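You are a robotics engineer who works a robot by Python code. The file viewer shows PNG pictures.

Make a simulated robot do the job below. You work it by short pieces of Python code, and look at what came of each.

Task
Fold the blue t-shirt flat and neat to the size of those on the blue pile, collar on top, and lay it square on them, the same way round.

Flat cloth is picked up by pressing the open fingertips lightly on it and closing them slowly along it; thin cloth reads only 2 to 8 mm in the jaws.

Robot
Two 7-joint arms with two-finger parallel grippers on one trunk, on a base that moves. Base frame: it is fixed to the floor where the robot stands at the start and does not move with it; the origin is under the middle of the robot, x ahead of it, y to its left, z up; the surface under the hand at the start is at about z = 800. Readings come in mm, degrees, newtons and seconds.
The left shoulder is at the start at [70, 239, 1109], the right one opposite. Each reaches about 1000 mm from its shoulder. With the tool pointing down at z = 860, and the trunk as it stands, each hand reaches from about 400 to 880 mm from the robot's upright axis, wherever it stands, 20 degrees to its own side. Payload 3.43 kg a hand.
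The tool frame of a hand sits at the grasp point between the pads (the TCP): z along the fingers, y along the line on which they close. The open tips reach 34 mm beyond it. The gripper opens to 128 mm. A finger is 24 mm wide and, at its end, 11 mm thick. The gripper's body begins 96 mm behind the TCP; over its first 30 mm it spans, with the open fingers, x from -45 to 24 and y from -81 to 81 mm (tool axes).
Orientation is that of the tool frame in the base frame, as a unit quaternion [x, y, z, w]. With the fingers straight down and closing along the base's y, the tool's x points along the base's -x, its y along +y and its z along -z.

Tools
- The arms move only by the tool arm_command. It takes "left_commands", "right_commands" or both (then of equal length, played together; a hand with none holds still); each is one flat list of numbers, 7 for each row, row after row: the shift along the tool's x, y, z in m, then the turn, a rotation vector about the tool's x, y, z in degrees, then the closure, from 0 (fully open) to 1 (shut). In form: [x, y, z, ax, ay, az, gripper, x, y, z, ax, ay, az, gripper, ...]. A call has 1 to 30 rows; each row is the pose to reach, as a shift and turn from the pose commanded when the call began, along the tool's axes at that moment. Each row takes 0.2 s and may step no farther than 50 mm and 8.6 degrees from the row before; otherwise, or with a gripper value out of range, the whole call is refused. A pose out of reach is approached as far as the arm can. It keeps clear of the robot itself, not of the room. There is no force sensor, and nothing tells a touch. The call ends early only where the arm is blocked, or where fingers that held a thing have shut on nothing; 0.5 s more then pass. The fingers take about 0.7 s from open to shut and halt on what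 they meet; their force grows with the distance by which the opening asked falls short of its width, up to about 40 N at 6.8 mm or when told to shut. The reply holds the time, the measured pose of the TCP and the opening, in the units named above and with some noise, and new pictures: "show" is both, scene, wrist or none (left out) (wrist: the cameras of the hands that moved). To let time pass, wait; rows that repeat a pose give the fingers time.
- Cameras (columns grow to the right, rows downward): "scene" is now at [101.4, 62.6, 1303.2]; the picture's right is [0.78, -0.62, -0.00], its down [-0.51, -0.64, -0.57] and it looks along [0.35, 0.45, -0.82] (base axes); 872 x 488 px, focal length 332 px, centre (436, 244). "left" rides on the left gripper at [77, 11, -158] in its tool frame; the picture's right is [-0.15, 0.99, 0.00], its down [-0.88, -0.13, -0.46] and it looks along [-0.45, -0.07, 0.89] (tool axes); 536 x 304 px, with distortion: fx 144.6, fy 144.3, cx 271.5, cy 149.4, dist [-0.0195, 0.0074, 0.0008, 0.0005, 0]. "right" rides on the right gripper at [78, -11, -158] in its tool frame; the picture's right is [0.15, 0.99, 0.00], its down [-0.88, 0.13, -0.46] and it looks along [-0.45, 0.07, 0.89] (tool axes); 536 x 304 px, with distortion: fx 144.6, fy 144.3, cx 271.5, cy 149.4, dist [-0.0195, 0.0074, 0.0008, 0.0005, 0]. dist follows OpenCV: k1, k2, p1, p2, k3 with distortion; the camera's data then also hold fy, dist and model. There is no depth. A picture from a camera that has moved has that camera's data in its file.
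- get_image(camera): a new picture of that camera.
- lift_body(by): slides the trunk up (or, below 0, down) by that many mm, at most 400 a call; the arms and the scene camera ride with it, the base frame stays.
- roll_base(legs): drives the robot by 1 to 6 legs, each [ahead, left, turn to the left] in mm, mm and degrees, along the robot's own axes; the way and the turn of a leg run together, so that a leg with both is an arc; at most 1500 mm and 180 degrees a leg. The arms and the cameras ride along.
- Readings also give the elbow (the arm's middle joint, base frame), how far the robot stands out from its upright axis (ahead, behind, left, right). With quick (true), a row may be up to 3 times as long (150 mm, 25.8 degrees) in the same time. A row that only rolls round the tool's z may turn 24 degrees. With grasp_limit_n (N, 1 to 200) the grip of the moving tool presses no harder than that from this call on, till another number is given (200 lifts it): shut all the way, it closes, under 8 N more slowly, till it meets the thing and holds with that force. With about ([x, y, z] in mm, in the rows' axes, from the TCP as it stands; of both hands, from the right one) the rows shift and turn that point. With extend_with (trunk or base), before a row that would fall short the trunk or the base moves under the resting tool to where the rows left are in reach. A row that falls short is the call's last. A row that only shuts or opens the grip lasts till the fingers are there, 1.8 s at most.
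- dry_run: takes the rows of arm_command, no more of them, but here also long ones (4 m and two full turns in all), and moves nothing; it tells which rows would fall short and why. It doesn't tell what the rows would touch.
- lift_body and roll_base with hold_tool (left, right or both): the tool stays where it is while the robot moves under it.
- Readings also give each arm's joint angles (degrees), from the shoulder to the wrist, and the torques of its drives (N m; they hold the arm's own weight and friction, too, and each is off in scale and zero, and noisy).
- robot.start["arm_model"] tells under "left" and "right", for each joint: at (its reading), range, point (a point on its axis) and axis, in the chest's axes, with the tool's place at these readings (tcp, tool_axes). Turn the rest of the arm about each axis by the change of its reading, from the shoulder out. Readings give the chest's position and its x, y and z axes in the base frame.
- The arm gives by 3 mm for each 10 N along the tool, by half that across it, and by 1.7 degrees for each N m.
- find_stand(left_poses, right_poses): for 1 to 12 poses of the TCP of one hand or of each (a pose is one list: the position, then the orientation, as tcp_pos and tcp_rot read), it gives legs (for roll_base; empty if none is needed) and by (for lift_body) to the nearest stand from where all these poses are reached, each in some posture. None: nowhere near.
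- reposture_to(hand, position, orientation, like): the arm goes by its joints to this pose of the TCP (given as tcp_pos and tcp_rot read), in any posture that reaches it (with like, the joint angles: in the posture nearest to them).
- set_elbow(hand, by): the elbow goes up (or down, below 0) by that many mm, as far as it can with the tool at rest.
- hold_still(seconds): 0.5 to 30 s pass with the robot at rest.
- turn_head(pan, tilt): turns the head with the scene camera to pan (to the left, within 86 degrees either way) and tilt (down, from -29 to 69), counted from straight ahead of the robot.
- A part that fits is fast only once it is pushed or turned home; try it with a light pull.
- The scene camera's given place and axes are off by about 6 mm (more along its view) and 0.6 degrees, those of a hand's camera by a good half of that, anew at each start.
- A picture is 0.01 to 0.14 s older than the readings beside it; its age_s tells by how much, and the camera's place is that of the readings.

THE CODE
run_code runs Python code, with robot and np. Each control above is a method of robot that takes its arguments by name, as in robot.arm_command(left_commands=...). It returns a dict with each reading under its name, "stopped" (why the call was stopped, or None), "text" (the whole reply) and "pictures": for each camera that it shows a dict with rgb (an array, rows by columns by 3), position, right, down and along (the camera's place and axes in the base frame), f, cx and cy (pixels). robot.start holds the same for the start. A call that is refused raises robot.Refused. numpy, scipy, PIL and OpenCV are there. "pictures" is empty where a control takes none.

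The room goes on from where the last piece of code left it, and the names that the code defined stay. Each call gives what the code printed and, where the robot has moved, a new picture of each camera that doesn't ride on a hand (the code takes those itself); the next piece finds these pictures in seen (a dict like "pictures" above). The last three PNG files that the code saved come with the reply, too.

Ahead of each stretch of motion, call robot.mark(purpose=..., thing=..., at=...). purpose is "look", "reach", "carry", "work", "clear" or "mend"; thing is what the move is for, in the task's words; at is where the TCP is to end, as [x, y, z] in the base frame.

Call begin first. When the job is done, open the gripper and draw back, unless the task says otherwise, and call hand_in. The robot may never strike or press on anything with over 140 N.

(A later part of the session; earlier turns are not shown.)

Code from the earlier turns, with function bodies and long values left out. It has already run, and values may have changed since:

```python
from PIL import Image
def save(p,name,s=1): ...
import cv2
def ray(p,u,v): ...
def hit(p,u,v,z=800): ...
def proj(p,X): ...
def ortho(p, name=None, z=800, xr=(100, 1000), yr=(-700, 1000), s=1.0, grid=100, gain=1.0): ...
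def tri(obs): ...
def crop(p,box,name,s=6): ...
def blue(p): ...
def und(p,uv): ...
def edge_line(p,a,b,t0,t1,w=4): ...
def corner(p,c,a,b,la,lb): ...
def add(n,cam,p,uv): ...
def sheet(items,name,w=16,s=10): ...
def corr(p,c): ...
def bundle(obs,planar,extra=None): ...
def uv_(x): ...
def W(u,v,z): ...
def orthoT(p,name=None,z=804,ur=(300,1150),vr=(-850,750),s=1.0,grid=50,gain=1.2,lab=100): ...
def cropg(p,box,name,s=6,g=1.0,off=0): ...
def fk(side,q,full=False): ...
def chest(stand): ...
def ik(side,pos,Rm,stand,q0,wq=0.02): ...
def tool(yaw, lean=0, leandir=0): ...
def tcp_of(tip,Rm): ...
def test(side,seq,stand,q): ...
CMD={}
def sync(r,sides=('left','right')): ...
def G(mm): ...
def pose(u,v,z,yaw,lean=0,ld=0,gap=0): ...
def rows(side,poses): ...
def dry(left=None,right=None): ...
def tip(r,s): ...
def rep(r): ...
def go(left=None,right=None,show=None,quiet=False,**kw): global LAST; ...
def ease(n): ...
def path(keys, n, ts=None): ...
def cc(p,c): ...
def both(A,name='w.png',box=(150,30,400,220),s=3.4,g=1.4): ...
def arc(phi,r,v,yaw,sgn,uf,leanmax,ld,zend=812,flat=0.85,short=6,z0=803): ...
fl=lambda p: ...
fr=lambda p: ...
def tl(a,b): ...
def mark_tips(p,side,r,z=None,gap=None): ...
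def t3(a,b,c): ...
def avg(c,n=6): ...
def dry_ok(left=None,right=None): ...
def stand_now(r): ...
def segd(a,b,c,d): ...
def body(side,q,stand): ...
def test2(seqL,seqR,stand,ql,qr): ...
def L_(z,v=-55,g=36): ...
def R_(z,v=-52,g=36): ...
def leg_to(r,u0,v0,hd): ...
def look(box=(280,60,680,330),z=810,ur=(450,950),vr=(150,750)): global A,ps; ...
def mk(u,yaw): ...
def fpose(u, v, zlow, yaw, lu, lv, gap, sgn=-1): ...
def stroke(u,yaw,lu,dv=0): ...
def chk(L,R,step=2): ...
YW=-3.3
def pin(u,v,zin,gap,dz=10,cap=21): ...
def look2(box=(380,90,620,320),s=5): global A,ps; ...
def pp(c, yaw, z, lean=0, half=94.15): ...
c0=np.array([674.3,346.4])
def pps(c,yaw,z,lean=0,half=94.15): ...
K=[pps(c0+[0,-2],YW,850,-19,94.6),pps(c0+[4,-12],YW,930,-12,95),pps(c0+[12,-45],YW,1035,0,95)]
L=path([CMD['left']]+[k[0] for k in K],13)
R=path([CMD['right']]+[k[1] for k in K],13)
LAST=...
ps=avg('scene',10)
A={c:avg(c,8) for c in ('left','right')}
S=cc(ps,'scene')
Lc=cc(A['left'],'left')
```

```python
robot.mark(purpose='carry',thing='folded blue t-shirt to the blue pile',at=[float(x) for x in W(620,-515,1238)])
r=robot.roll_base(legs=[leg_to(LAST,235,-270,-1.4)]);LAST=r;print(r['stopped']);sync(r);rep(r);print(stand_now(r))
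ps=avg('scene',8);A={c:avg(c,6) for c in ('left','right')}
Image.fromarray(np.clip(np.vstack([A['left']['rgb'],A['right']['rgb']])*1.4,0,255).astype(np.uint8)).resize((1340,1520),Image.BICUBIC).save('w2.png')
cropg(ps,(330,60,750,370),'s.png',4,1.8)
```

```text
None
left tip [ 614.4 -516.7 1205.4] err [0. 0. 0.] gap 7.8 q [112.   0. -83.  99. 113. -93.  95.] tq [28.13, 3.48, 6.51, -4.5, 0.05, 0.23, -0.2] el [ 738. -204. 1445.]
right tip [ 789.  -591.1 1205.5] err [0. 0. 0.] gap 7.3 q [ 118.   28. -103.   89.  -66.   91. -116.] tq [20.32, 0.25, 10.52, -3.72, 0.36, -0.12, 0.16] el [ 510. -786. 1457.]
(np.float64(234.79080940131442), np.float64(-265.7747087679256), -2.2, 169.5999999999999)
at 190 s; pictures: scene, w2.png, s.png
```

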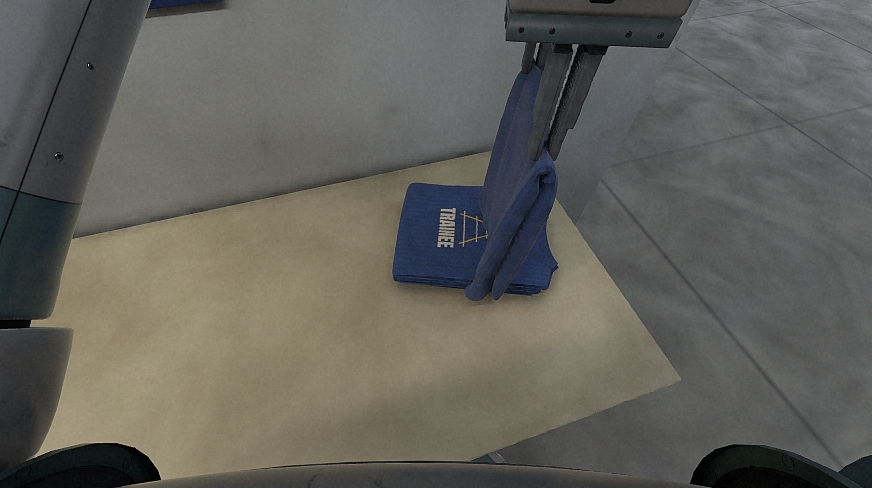

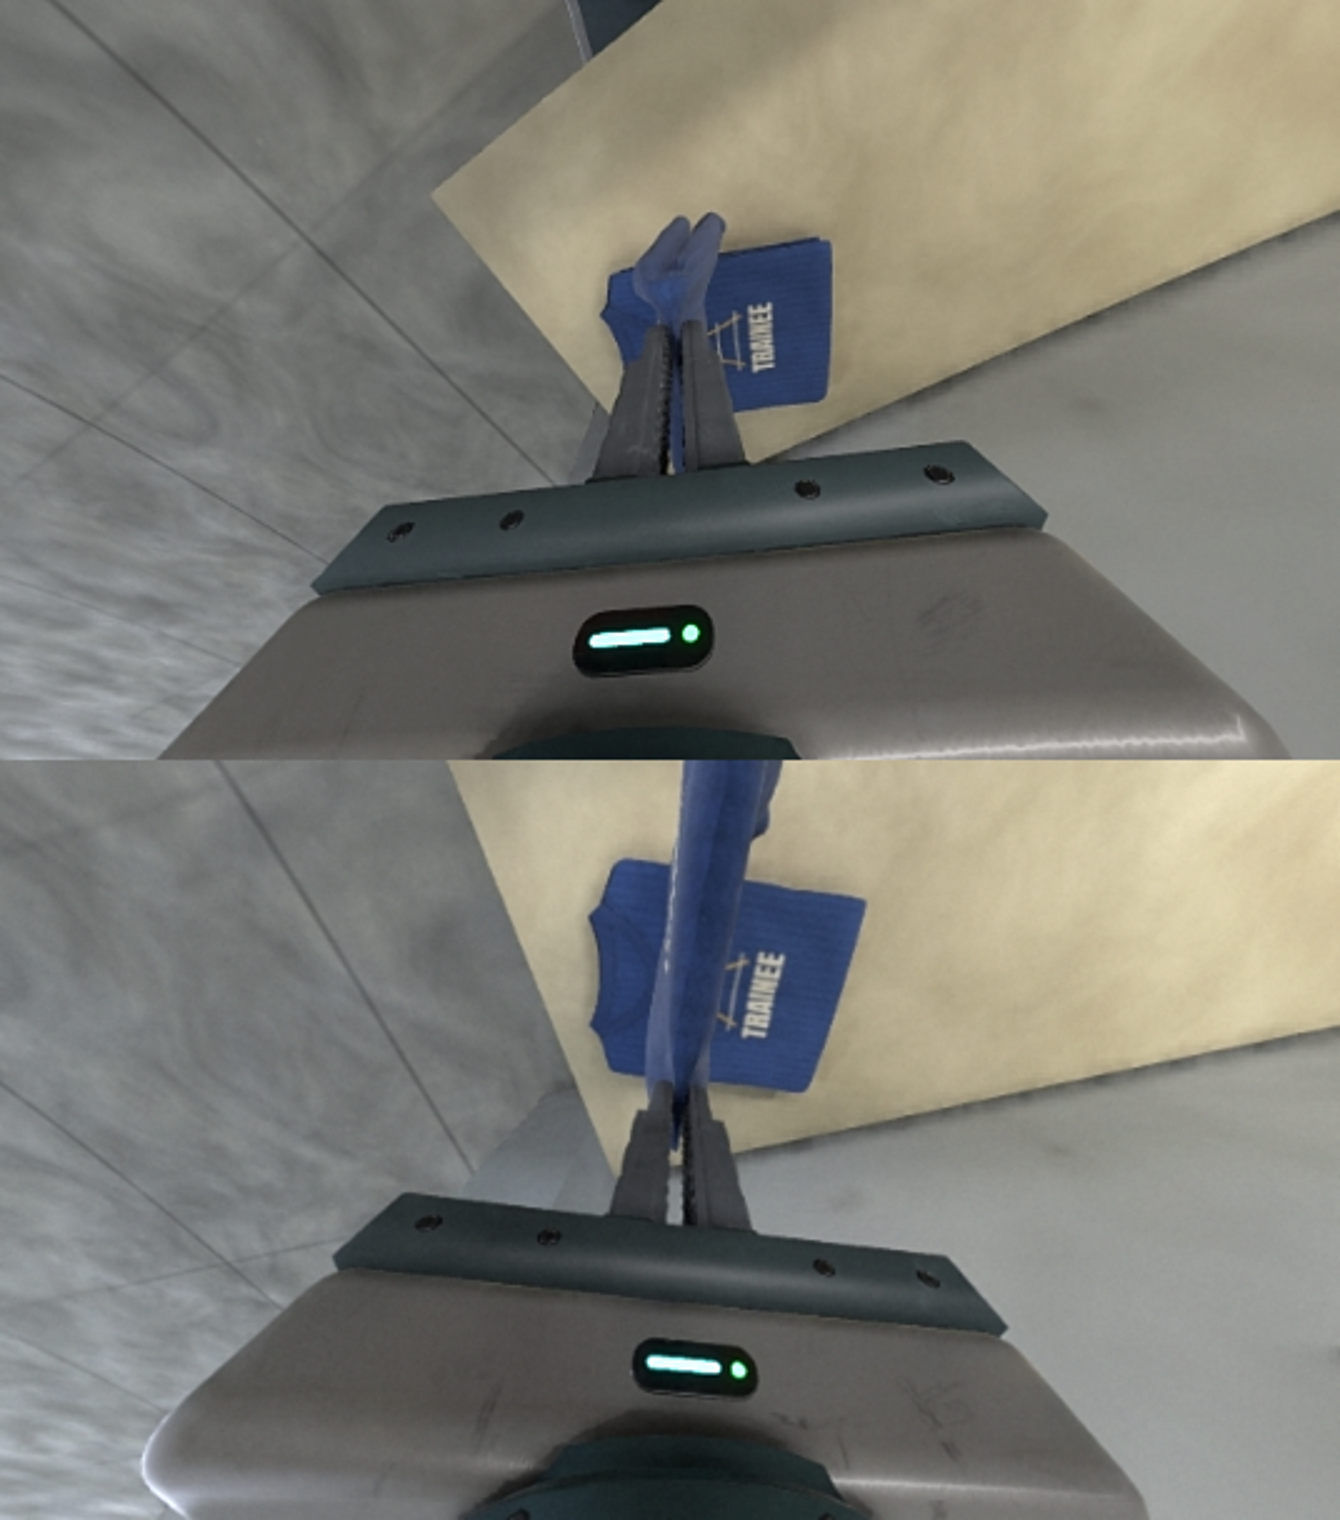

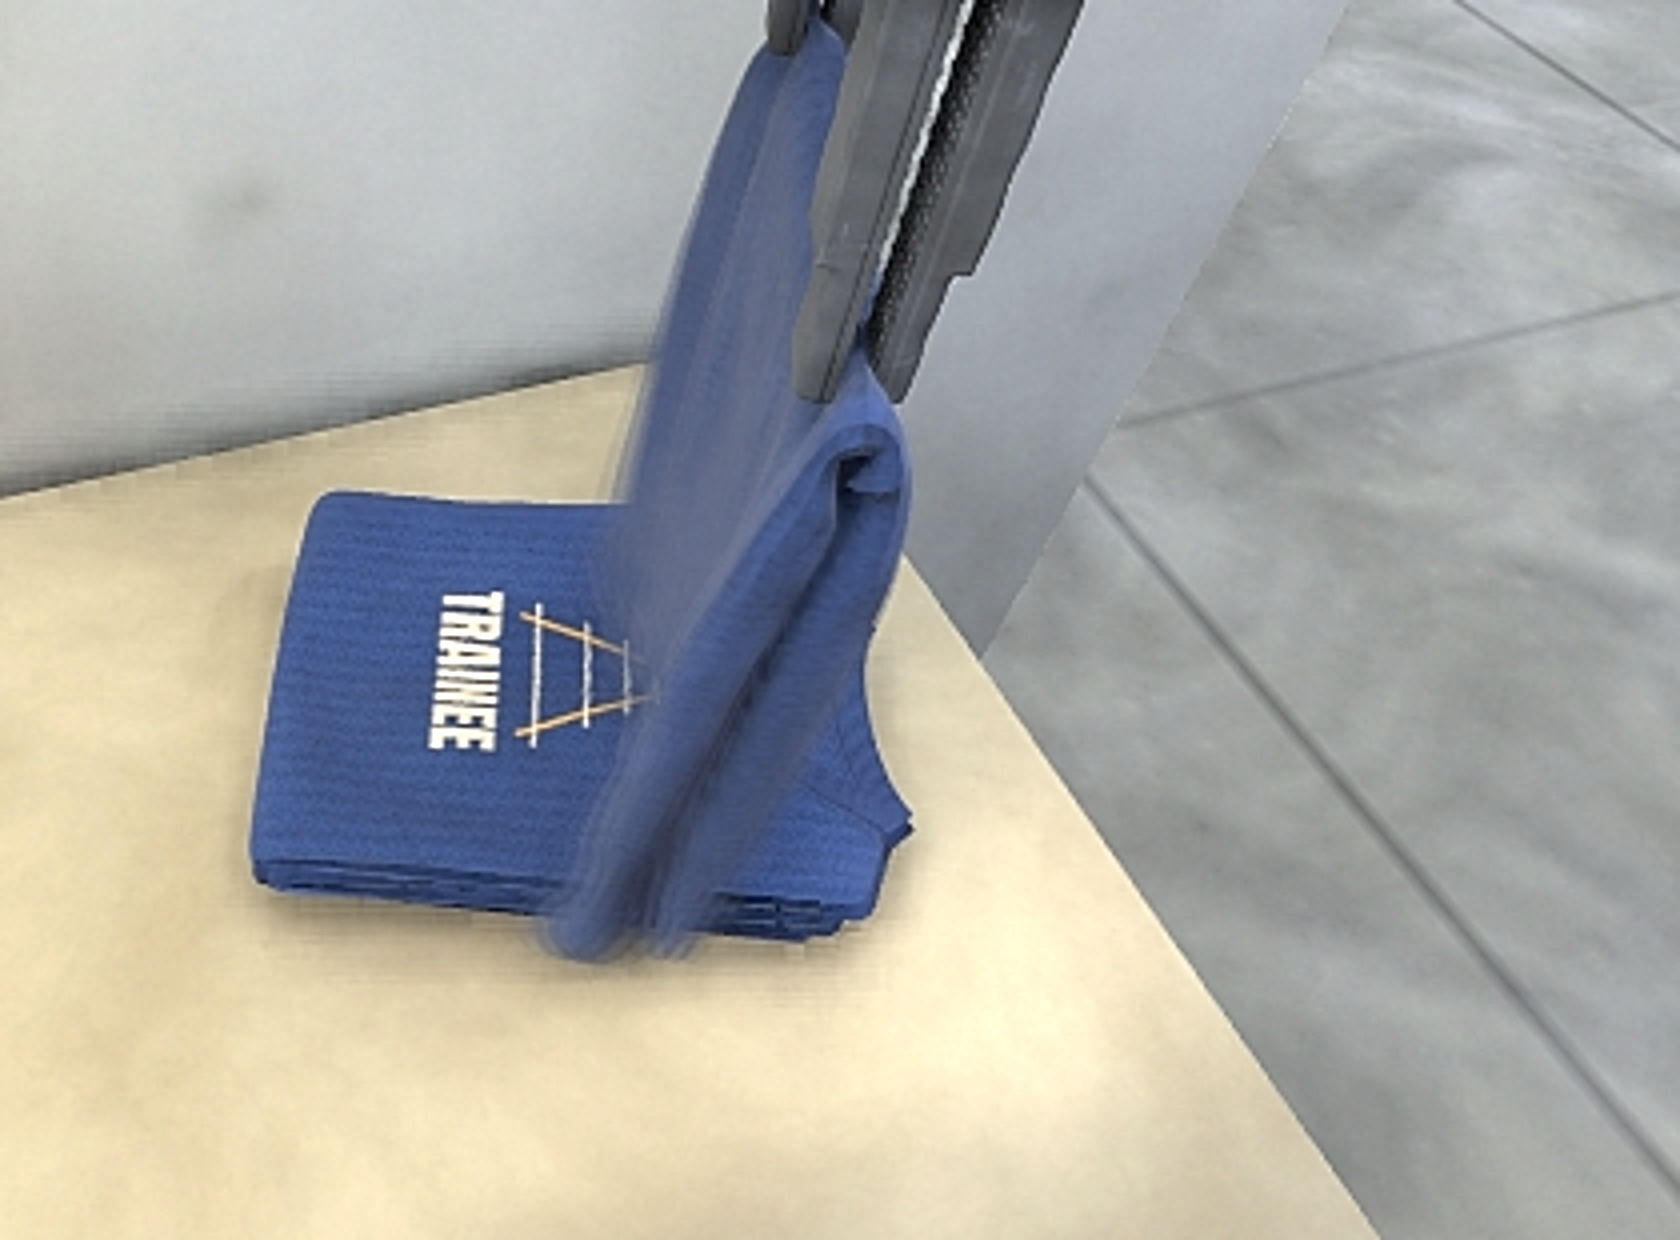

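```python
PY=-22.0;P0=np.array([769.,-534.])
def PW(n,s,z):
    a=np.radians(PY);q=P0+n*np.array([np.cos(a),np.sin(a)])+s*np.array([-np.sin(a),np.cos(a)]);return W(q[0],q[1],z)
def ns_(X):
    t=uv_(np.array(X));a=np.radians(PY);d=t[:2]-P0
    return np.array([d@[np.cos(a),np.sin(a)],d@[-np.sin(a),np.cos(a)],t[2]])
def orthoP(p,name=None,z=856,nr=(-190,190),sr=(-220,220),s=2.0,grid=20,gain=1.7,lab=40):
    ns=np.arange(nr[1],nr[0],-1/s);ss=np.arange(sr[1],sr[0],-1/s);Sg,Ng=np.meshgrid(ss,ns)
    O=PW(0,0,z);en=PW(1,0,z)-O;es=PW(0,1,z)-O
    uv=proj(p,O+Ng[...,None]*en+Sg[...,None]*es).astype(np.float32)
    im=np.clip(cv2.remap(p['rgb'],uv[...,0],uv[...,1],cv2.INTER_CUBIC)*float(gain),0,255).astype(np.uint8)
    if grid:
        ov=im.copy();gn=range(int(np.ceil(nr[0]/grid)*grid),nr[1]+1,grid);gs=range(int(np.ceil(sr[0]/grid)*grid),sr[1]+1,grid)
        for x in gn: r_=int(round((nr[1]-x)*s));cv2.line(ov,(0,r_),(im.shape[1],r_),(255,255,255),1)
        for y in gs: c=int(round((sr[1]-y)*s));cv2.line(ov,(c,0),(c,im.shape[0]),(255,255,255),1)
        im=cv2.addWeighted(im,0.85,ov,0.15,0)
        for x in gn:
            if x%lab==0: cv2.putText(im,str(x),(2,int(round((nr[1]-x)*s))-2),0,0.45,(255,0,0),1)
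        for y in gs:
            if y%lab==0: cv2.putText(im,str(y),(int(round((sr[1]-y)*s))+2,12),0,0.45,(255,0,0),1)
    if name: Image.fromarray(im).save(name)
    return im
ps=avg('scene',8);A={c:avg(c,8) for c in ('left','right')}
PS,PLc,PRc=cc(ps,'scene'),cc(A['left'],'left'),cc(A['right'],'right')
ims=[orthoP(p) for p in (PS,PLc,PRc,S)]
Image.fromarray(np.vstack([np.hstack(ims[:2]),np.hstack(ims[2:])])).save('o.png')
for p in (PS,PLc,PRc,S): print(ns_(p['position']).round())
print(ns_(LAST['left_tcp_pos']).round(1),ns_(LAST['right_tcp_pos']).round(1))
```

```text
[-466.   52. 1465.]
[-224.  -32. 1396.]
[ -38.  -59. 1401.]
[-810.  701. 1465.]
[-149.8  -41.8 1239.4] [  39.9  -45.3 1239.5]
at 190 s; pictures: o.png
```

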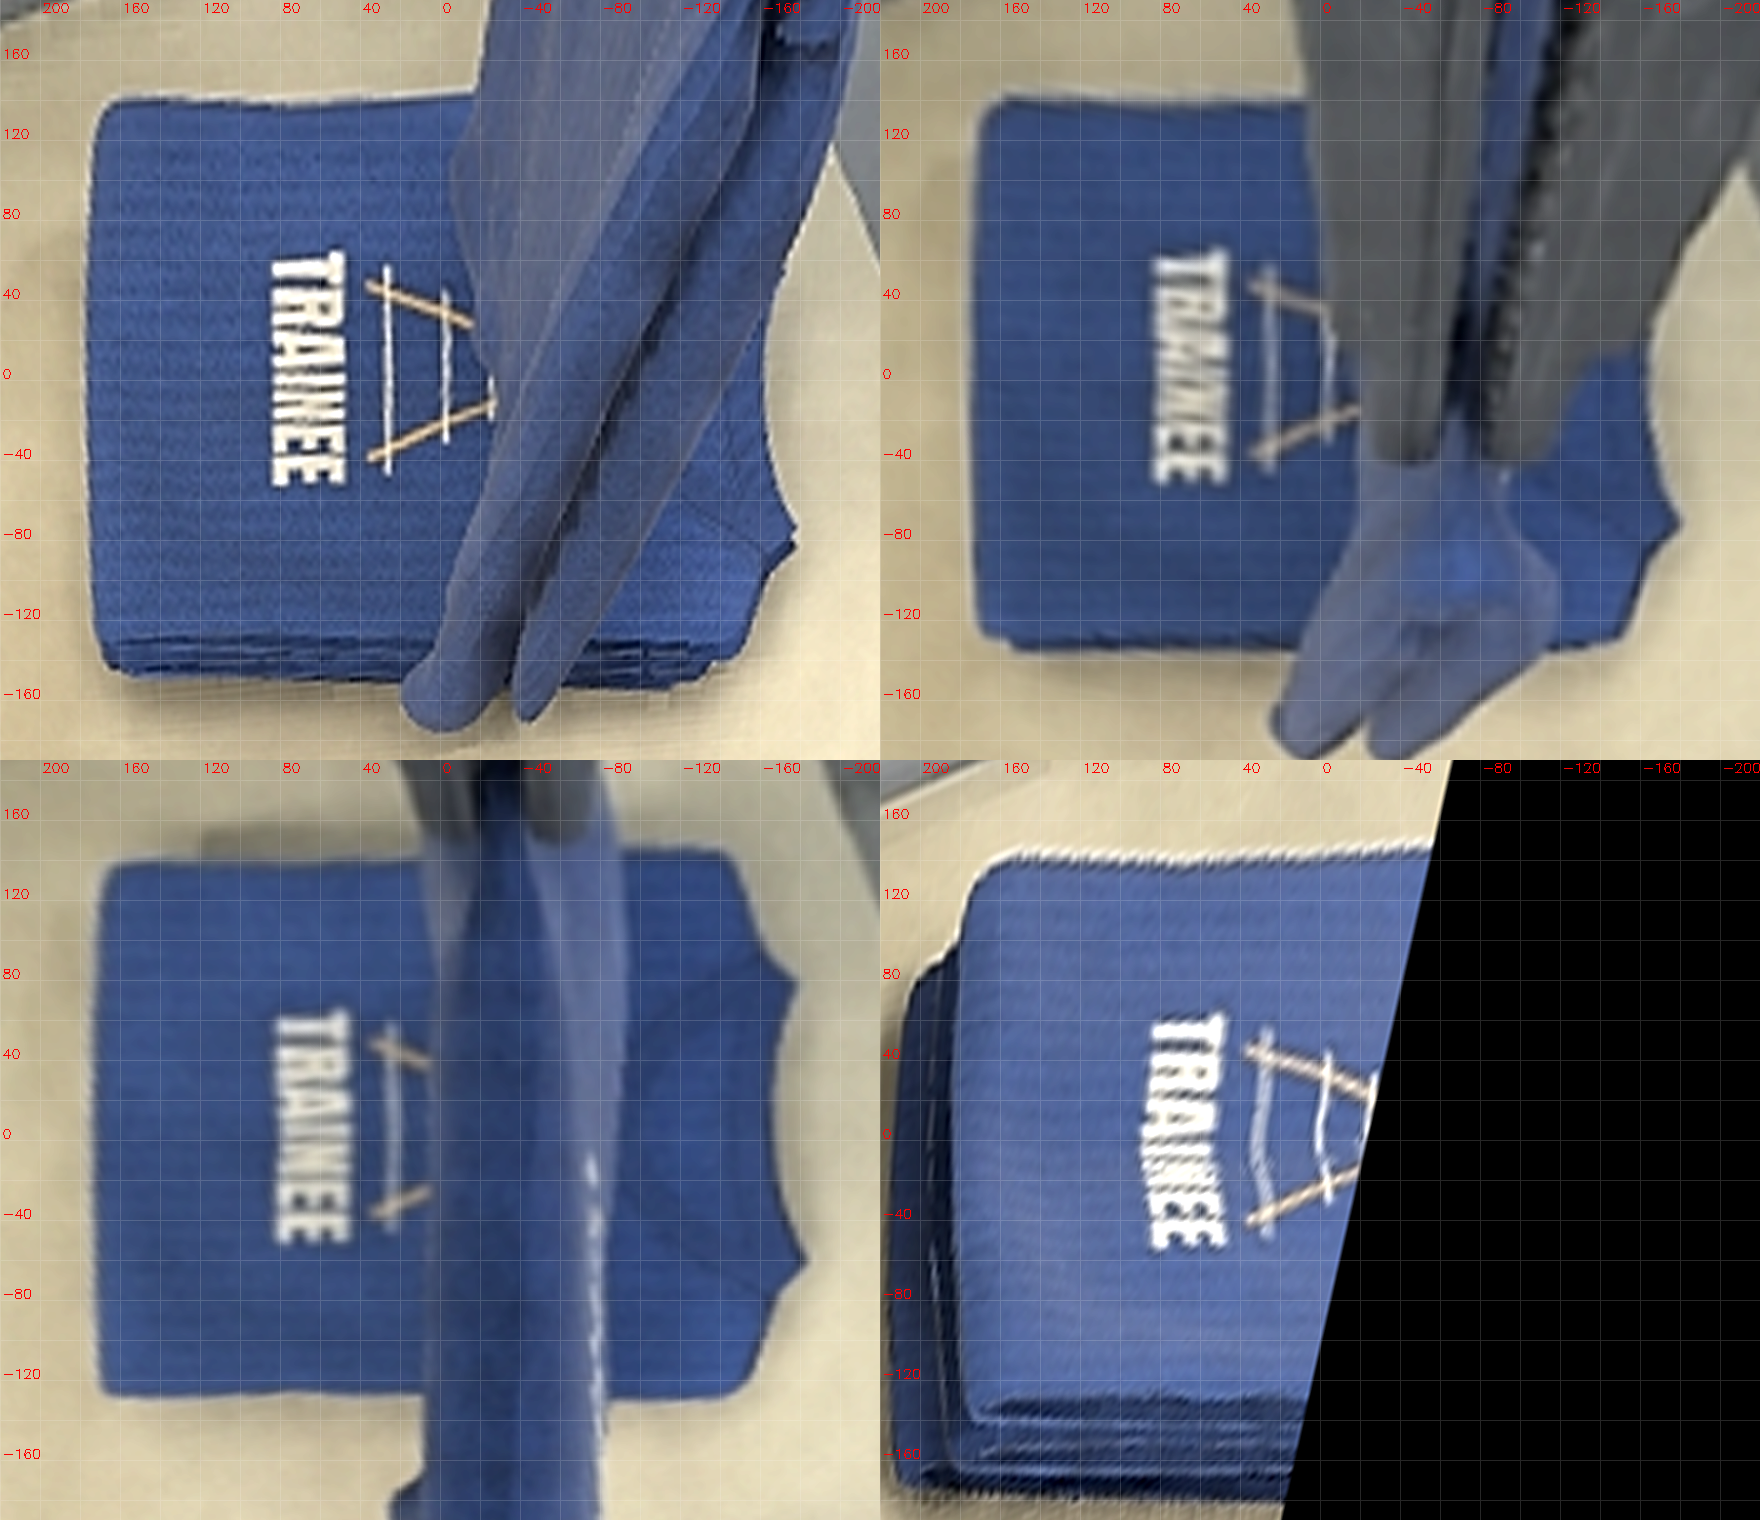

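```python
def pq(n,s,z,lean=0,half=95,yaw=0,gap=0):
    c=uv_(PW(n,s,0))[:2]
    return [pose(*k,gap) for k in pp(c,PY+yaw,z,lean,half)]
def two(keys,n,ts=None):
    return path([CMD['left']]+[k[0] for k in keys],n,ts),path([CMD['right']]+[k[1] for k in keys],n,ts)
for sm,ln in [(-255,12),(-255,18),(-240,14)]:
    L,R=two([pq(-10,-150,1203,ln*0.6),pq(9,sm+22,1183,ln),pq(11,sm,1140,ln)],15)
    print(sm,ln,dry_ok(L,R));chk(L,R,4)
    chk(L[-1:],R[-1:])
```

```text
-255 12 True
[112.   0. -83.  97. 112. -93.  94.] 0 [ 118.   28. -104.   87.  -66.   92. -118.] 0 159 rcam [-112.  -12. -158.]
[110.  -6. -83.  87. 110. -91.  91.] 0 [ 118.   30. -106.   83.  -69.   96. -125.] 0 146 rcam [-113.  -12. -158.]
[109. -15. -83.  73. 108. -87.  85.] 0 [ 118.   34. -109.   79.  -74.   98. -134.] 0 124 rcam [-112.  -12. -158.]
[109. -20. -90.  66. 111. -79.  82.] 4 [ 116.   37. -112.   80.  -78.   97. -138.] 0 118 rcam [-112.  -11. -158.]
[106. -20. -90.  68. 108. -78.  83.] 9 [ 115.   38. -113.   81.  -79.   94. -137.] 0 125 rcam [-112.  -11. -158.]
-255 18 True
[111.   0. -83.  97. 112. -93.  94.] 0 [ 118.   28. -104.   87.  -66.   92. -118.] 0 159 rcam [-112.  -12. -158.]
[110.  -4. -82.  89. 110. -89.  91.] 0 [ 118.   29. -107.   83.  -70.   97. -125.] 0 146 rcam [-113.  -12. -158.]
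[107. -12. -82.  77. 106. -83.  87.] 0 [ 118.   31. -111.   79.  -75.  100. -133.] 0 126 rcam [-112.  -12. -157.]
[103. -17. -84.  71. 103. -78.  85.] 0 [ 116.   35. -114.   80.  -80.   99. -136.] 0 119 rcam [-112.  -11. -158.]
[102. -18. -86.  71. 103. -76.  85.] 0 [ 115.   35. -116.   81.  -81.   96. -135.] 0 120 rcam [-112.  -11. -158.]
-240 14 True
[111.   0. -83.  97. 112. -93.  94.] 0 [ 118.   28. -104.   87.  -66.   92. -118.] 0 159 rcam [-112.  -12. -158.]
[110.  -5. -83.  88. 110. -90.  91.] 0 [ 118.   30. -106.   83.  -69.   96. -125.] 0 147 rcam [-113.  -12. -158.]
[108. -12. -83.  76. 107. -86.  86.] 0 [ 118.   32. -110.   79.  -74.   99. -133.] 0 127 rcam [-112.  -12. -157.]
[105. -17. -85.  70. 104. -82.  84.] 0 [ 116.   35. -112.   80.  -78.   97. -136.] 0 119 rcam [-112.  -11. -158.]
[103. -18. -86.  70. 104. -80.  84.] 0 [ 115.   36. -114.   81.  -79.   95. -135.] 0 120 rcam [-112.  -11. -158.]
at 190 s; pictures: scene
```

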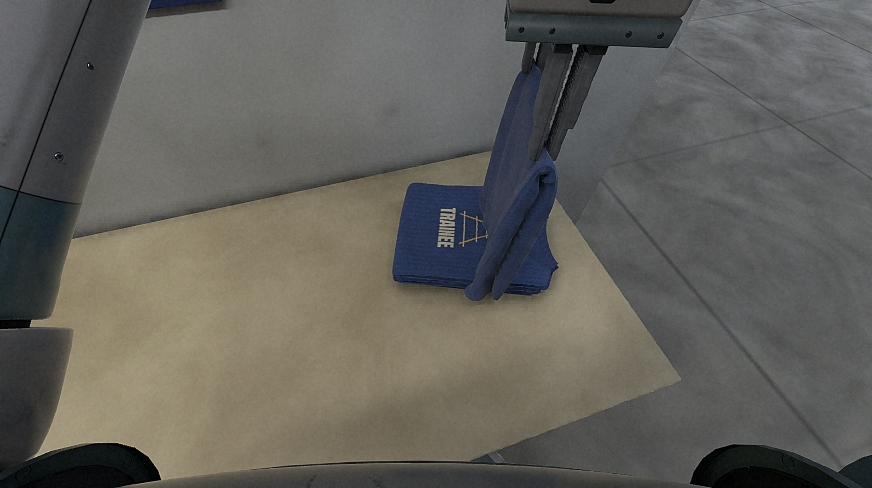

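```python
L,R=two([pq(-10,-150,1203,10),pq(9,-229,1183,17),pq(11,-250,1142,17)],16)
if dry_ok(L,R):
    robot.mark(purpose='carry',thing='folded blue t-shirt onto the blue pile, collar end first',at=[float(x) for x in pq(11,152,876,20)[0][0]])
    r=go(L,R)
    ps=avg('scene',3);A={c:avg(c,4) for c in ('left','right')}
    cropg(ps,(370,50,770,350),'s.png',4,1.9)
    Image.fromarray(np.clip(np.vstack([A['left']['rgb'],A['right']['rgb']])*1.4,0,255).astype(np.uint8)).resize((1340,1520),Image.BICUBIC).save('w2.png')
```

```text
left tip [ 597.  -735.4 1141.7] err [-0.5 -1.1 -0.3] gap 7.6 q [102. -18. -84.  71. 101. -79.  86.] tq [30.21, 4.59, 7.01, -2.37, 0.21, 0.44, -0.12] el [ 691. -330. 1365.]
right tip [ 773.7 -805.6 1141.9] err [ 0.1 -0.2 -0.1] gap 7.3 q [ 115.   37. -114.   82.  -81.   97. -135.] tq [21.11, -3.87, 11.61, -2.25, 0.17, 0.09, 0.22] el [ 478. -835. 1421.]
at 196 s; pictures: scene, s.png, w2.png
```

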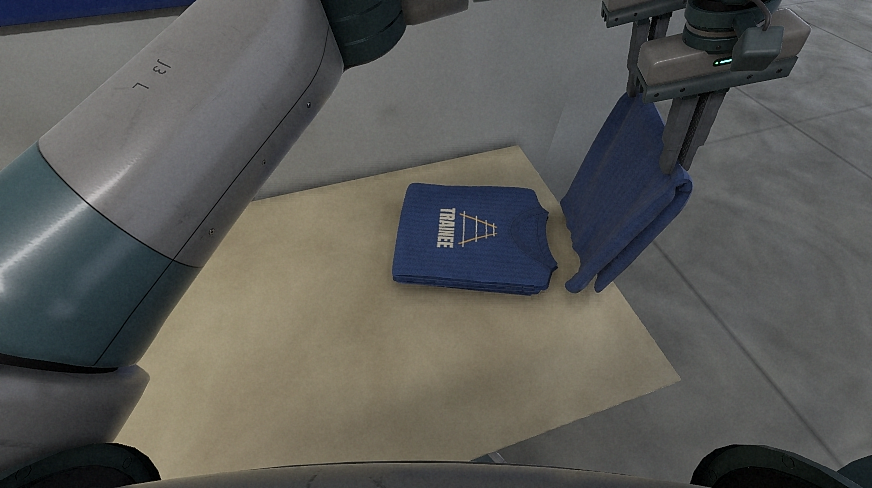

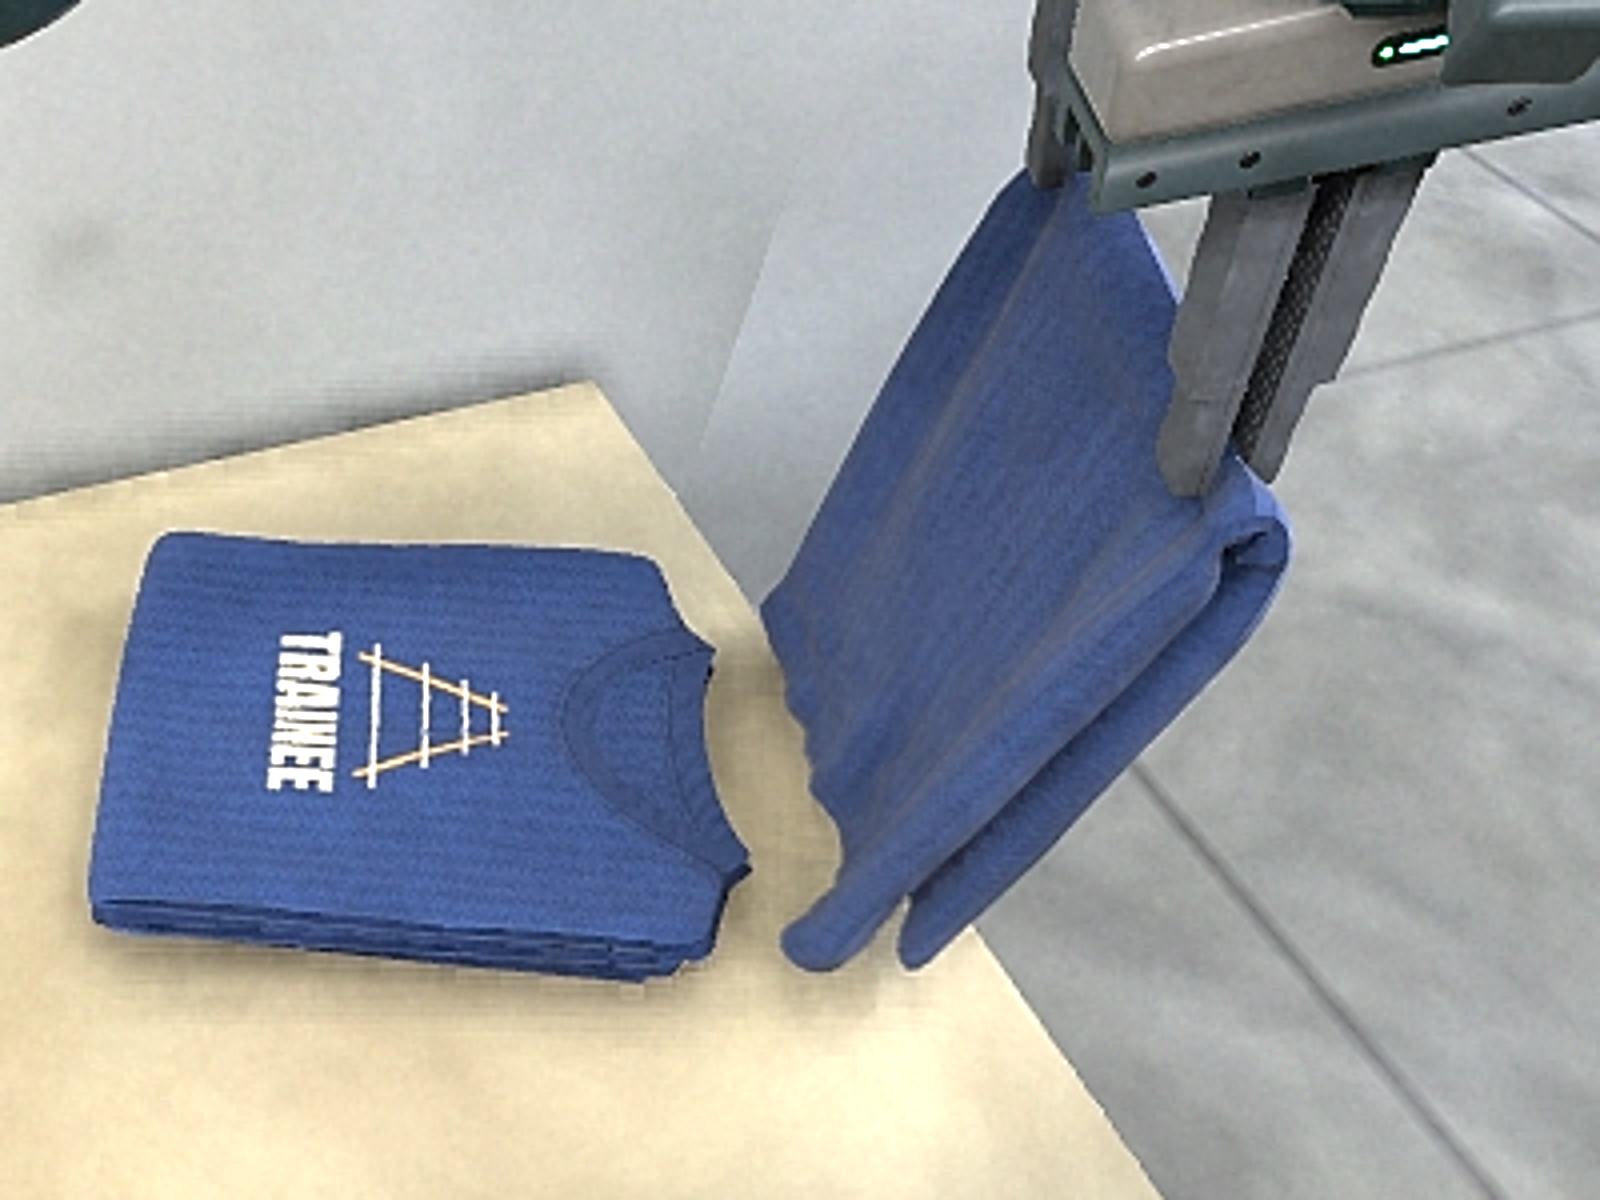

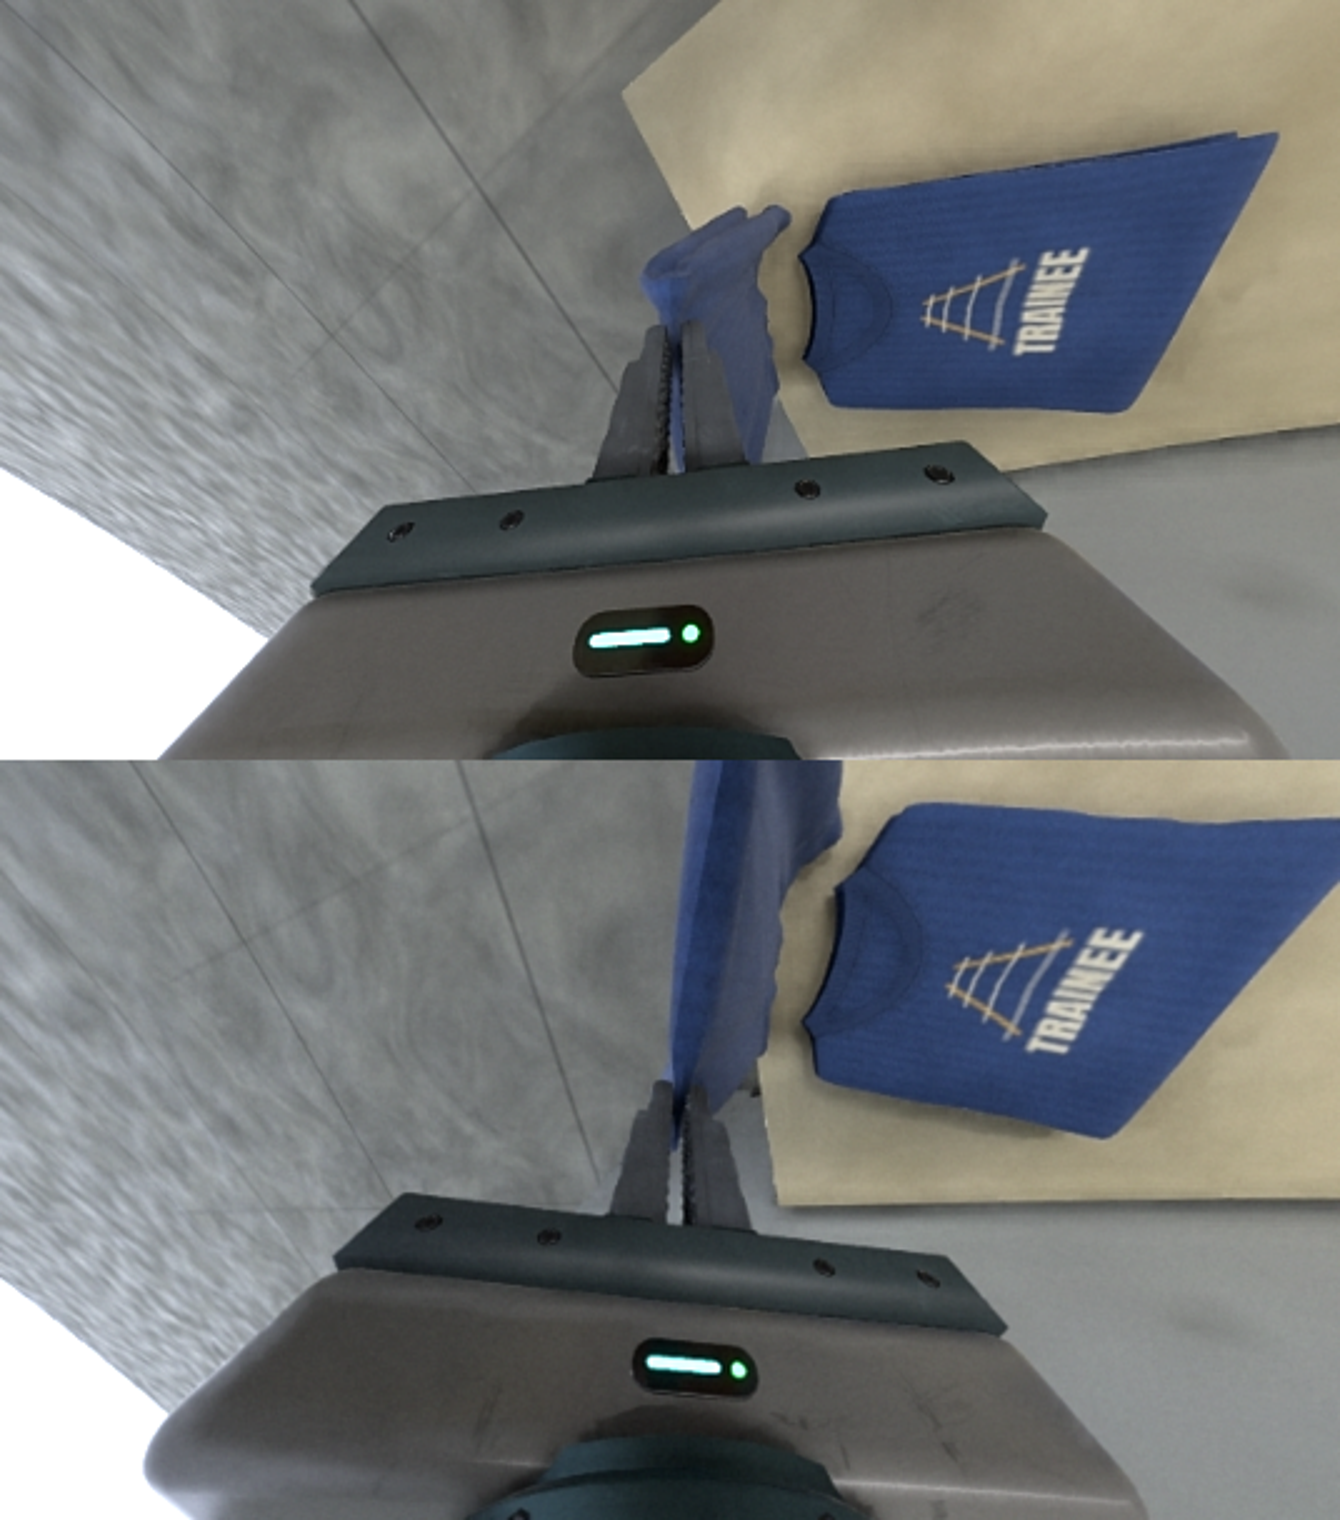

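```python
ps=avg('scene',8);A={c:avg(c,8) for c in ('left','right')}
cropg(ps,(520,180,640,310),'s.png',9,2.2)
a=cropg(A['left'],(270,70,340,190),None,9,1.9);b=cropg(A['right'],(280,0,360,150),None,7,1.9)
im=np.zeros((max(a.shape[0],b.shape[0]),a.shape[1]+b.shape[1],3),np.uint8);im[:a.shape[0],:a.shape[1]]=a;im[:b.shape[0],a.shape[1]:]=b
Image.fromarray(im).save('w2.png')
```

```text
at 196 s; pictures: s.png, w2.png
```

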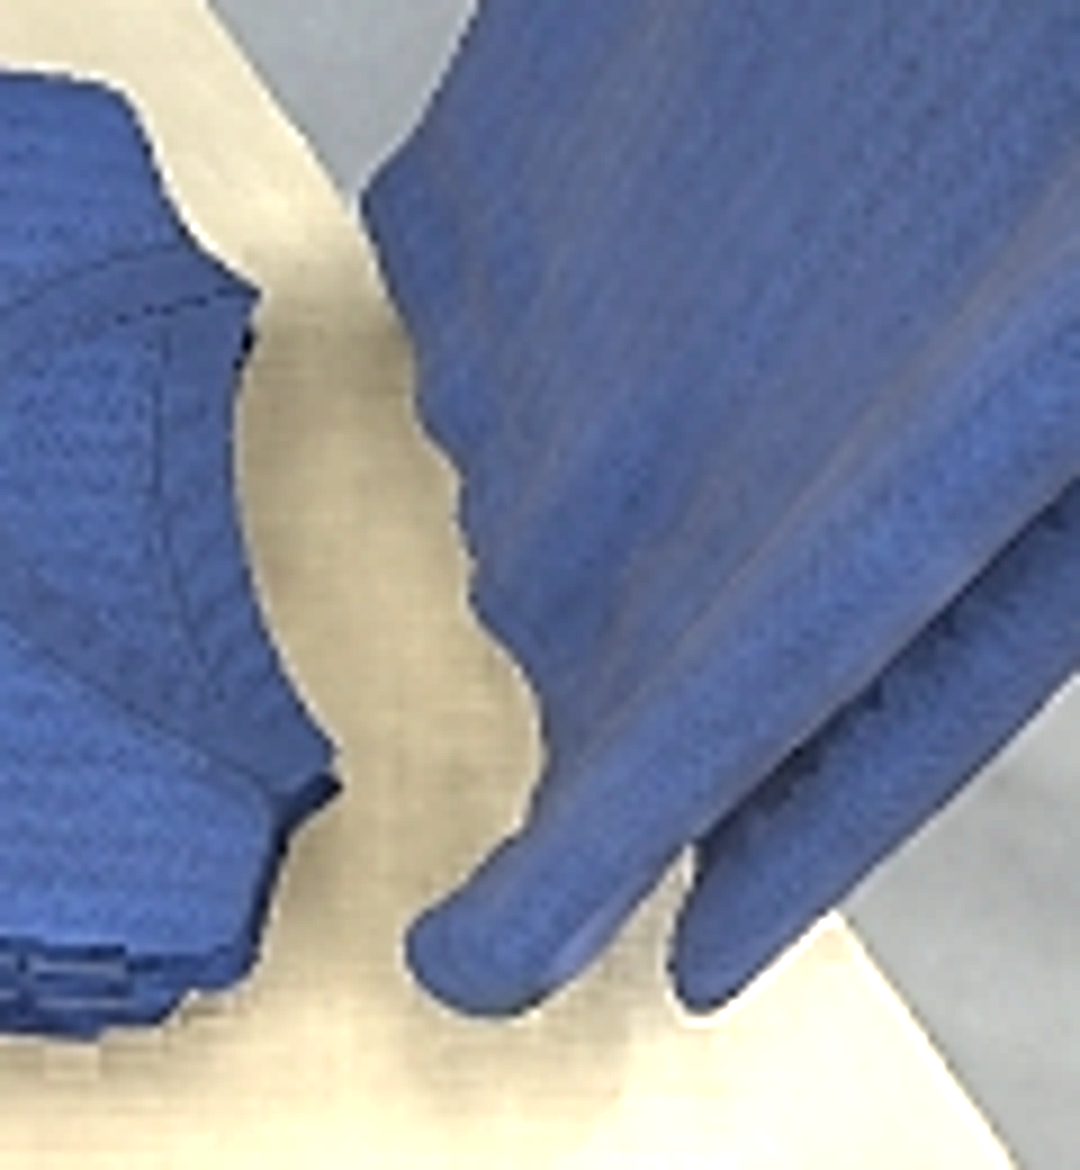

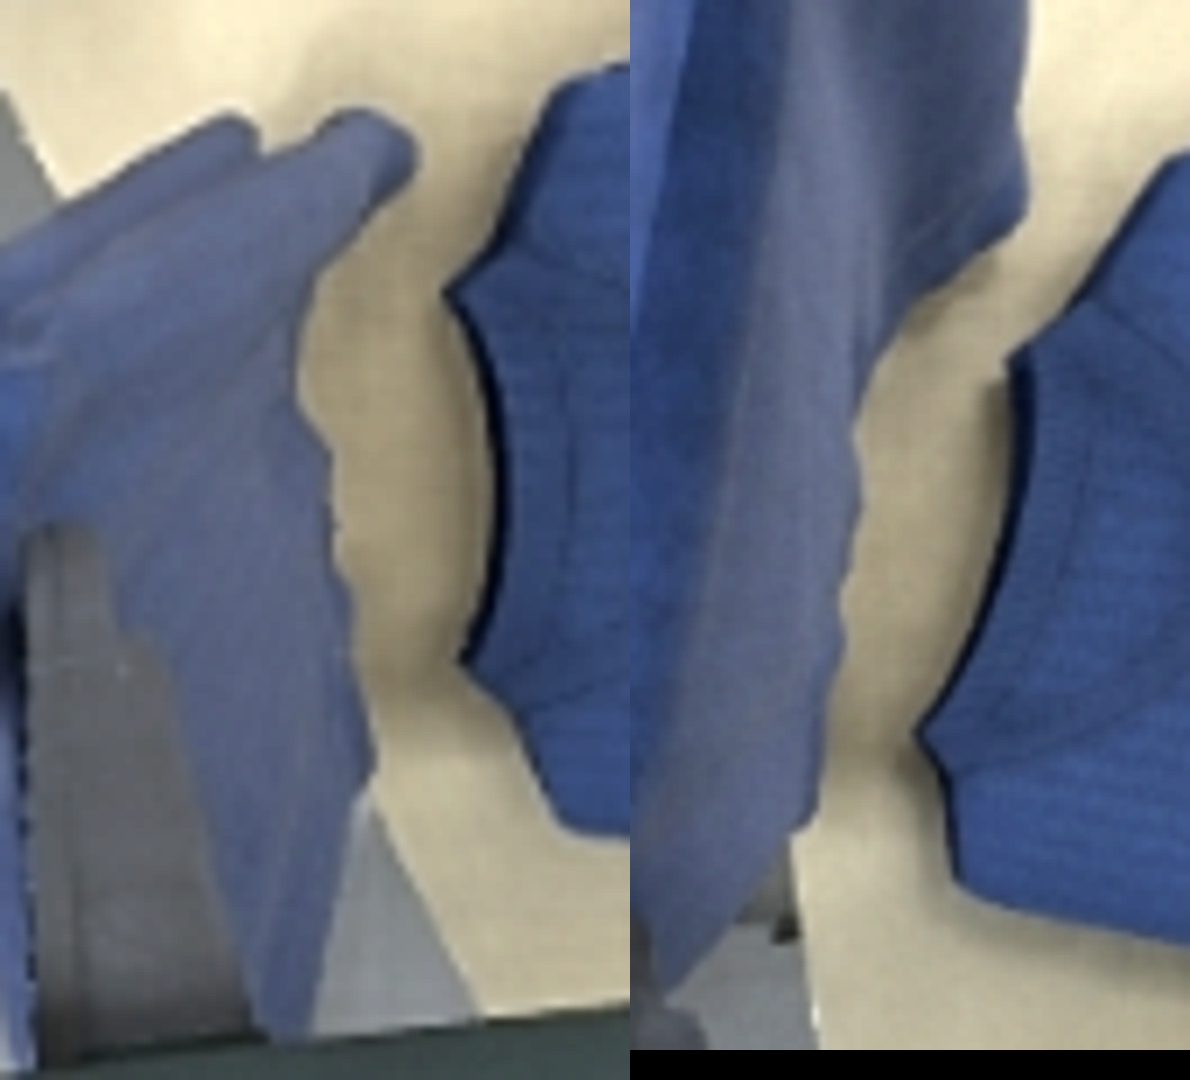

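```python
S=cc(ps,'scene');Lc=cc(A['left'],'left');Rc_=cc(A['right'],'right')
for nm,obs in [('far hem',[(S,559.7,201.8),(Lc,311.2,155),(Rc_,306.2,117)]),('near hem',[(S,573.5,292.5),(Lc,309.5,81.5)]),('near shoulder',[(S,597.3,292),(Lc,295,82.3)]),
               ('pile near tip',[(S,556.8,263.7),(Lc,319,101.8),(Rc_,333.5,50.5)]),('pile far tip',[(S,548.5,212.2),(Lc,320.7,143),(Rc_,320.7,104.5)])]:
    X,e=tri(obs);print(nm,ns_(X).round(1),e)
```

```text
far hem [ 134.5 -218.1  825.4] [array([-0.4, -0.3]), array([ 0.1, -0.1]), array([-0.3, -0.2])]
near hem [-125.  -215.9  824.9] [array([0.2, 0.1]), array([0.1, 0.1])]
near shoulder [-129.9 -257.   844.2] [array([0.1, 0. ]), array([0.1, 0. ])]
pile near tip [ -60.7 -188.7  830.1] [array([0.9, 0.9]), array([0.1, 0.8]), array([ 0.6, -0.1])]
pile far tip [  83.4 -182.9  835.6] [array([0.2, 1.1]), array([0.3, 1.1]), array([ 0.1, -0.5])]
at 196 s; pictures: none, as the robot has not moved
```

```python
L,R=two([pq(12.5,-200,1134,16),pq(12.5,-105,1126,14),pq(12.5,-10,1066,14)],14)
if dry_ok(L,R):
    r=go(L,R)
    def look3():
        global ps,A
        ps=avg('scene',4);A={c:avg(c,4) for c in ('left','right')}
        cropg(ps,(330,70,650,320),'s.png',5,1.9)
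        Image.fromarray(np.clip(np.vstack([A['left']['rgb'],A['right']['rgb']])*1.4,0,255).astype(np.uint8)).resize((1340,1520),Image.BICUBIC).save('w2.png')
        ims=[orthoP(cc(p,c),z=860,s=1.9) for p,c in ((ps,'scene'),(A['left'],'left'),(A['right'],'right'))]+[orthoP(PRc,s=1.9)]
        Image.fromarray(np.vstack([np.hstack(ims[:2]),np.hstack(ims[2:])])).save('o.png')
    look3()
```

```text
left tip [ 688.9 -513.1 1066.2] err [ 0.3 -0.8  0.2] gap 7.6 q [ 96.  13. -89. 105.  97. -76.  88.] tq [31.37, 0.66, 7.46, -2.1, 0.13, 0.35, -0.22] el [ 793. -123. 1326.]
right tip [ 865.2 -583.3 1065.6] err [ 0.3  0.2 -0.4] gap 7.3 q [ 105.   13. -110.   73.  -78.   92. -120.] tq [23.66, 0.66, 10.61, -2.24, 0.33, 0.25, 0.26] el [ 602. -702. 1380.]
at 200 s; pictures: scene, s.png, w2.png, o.png
```

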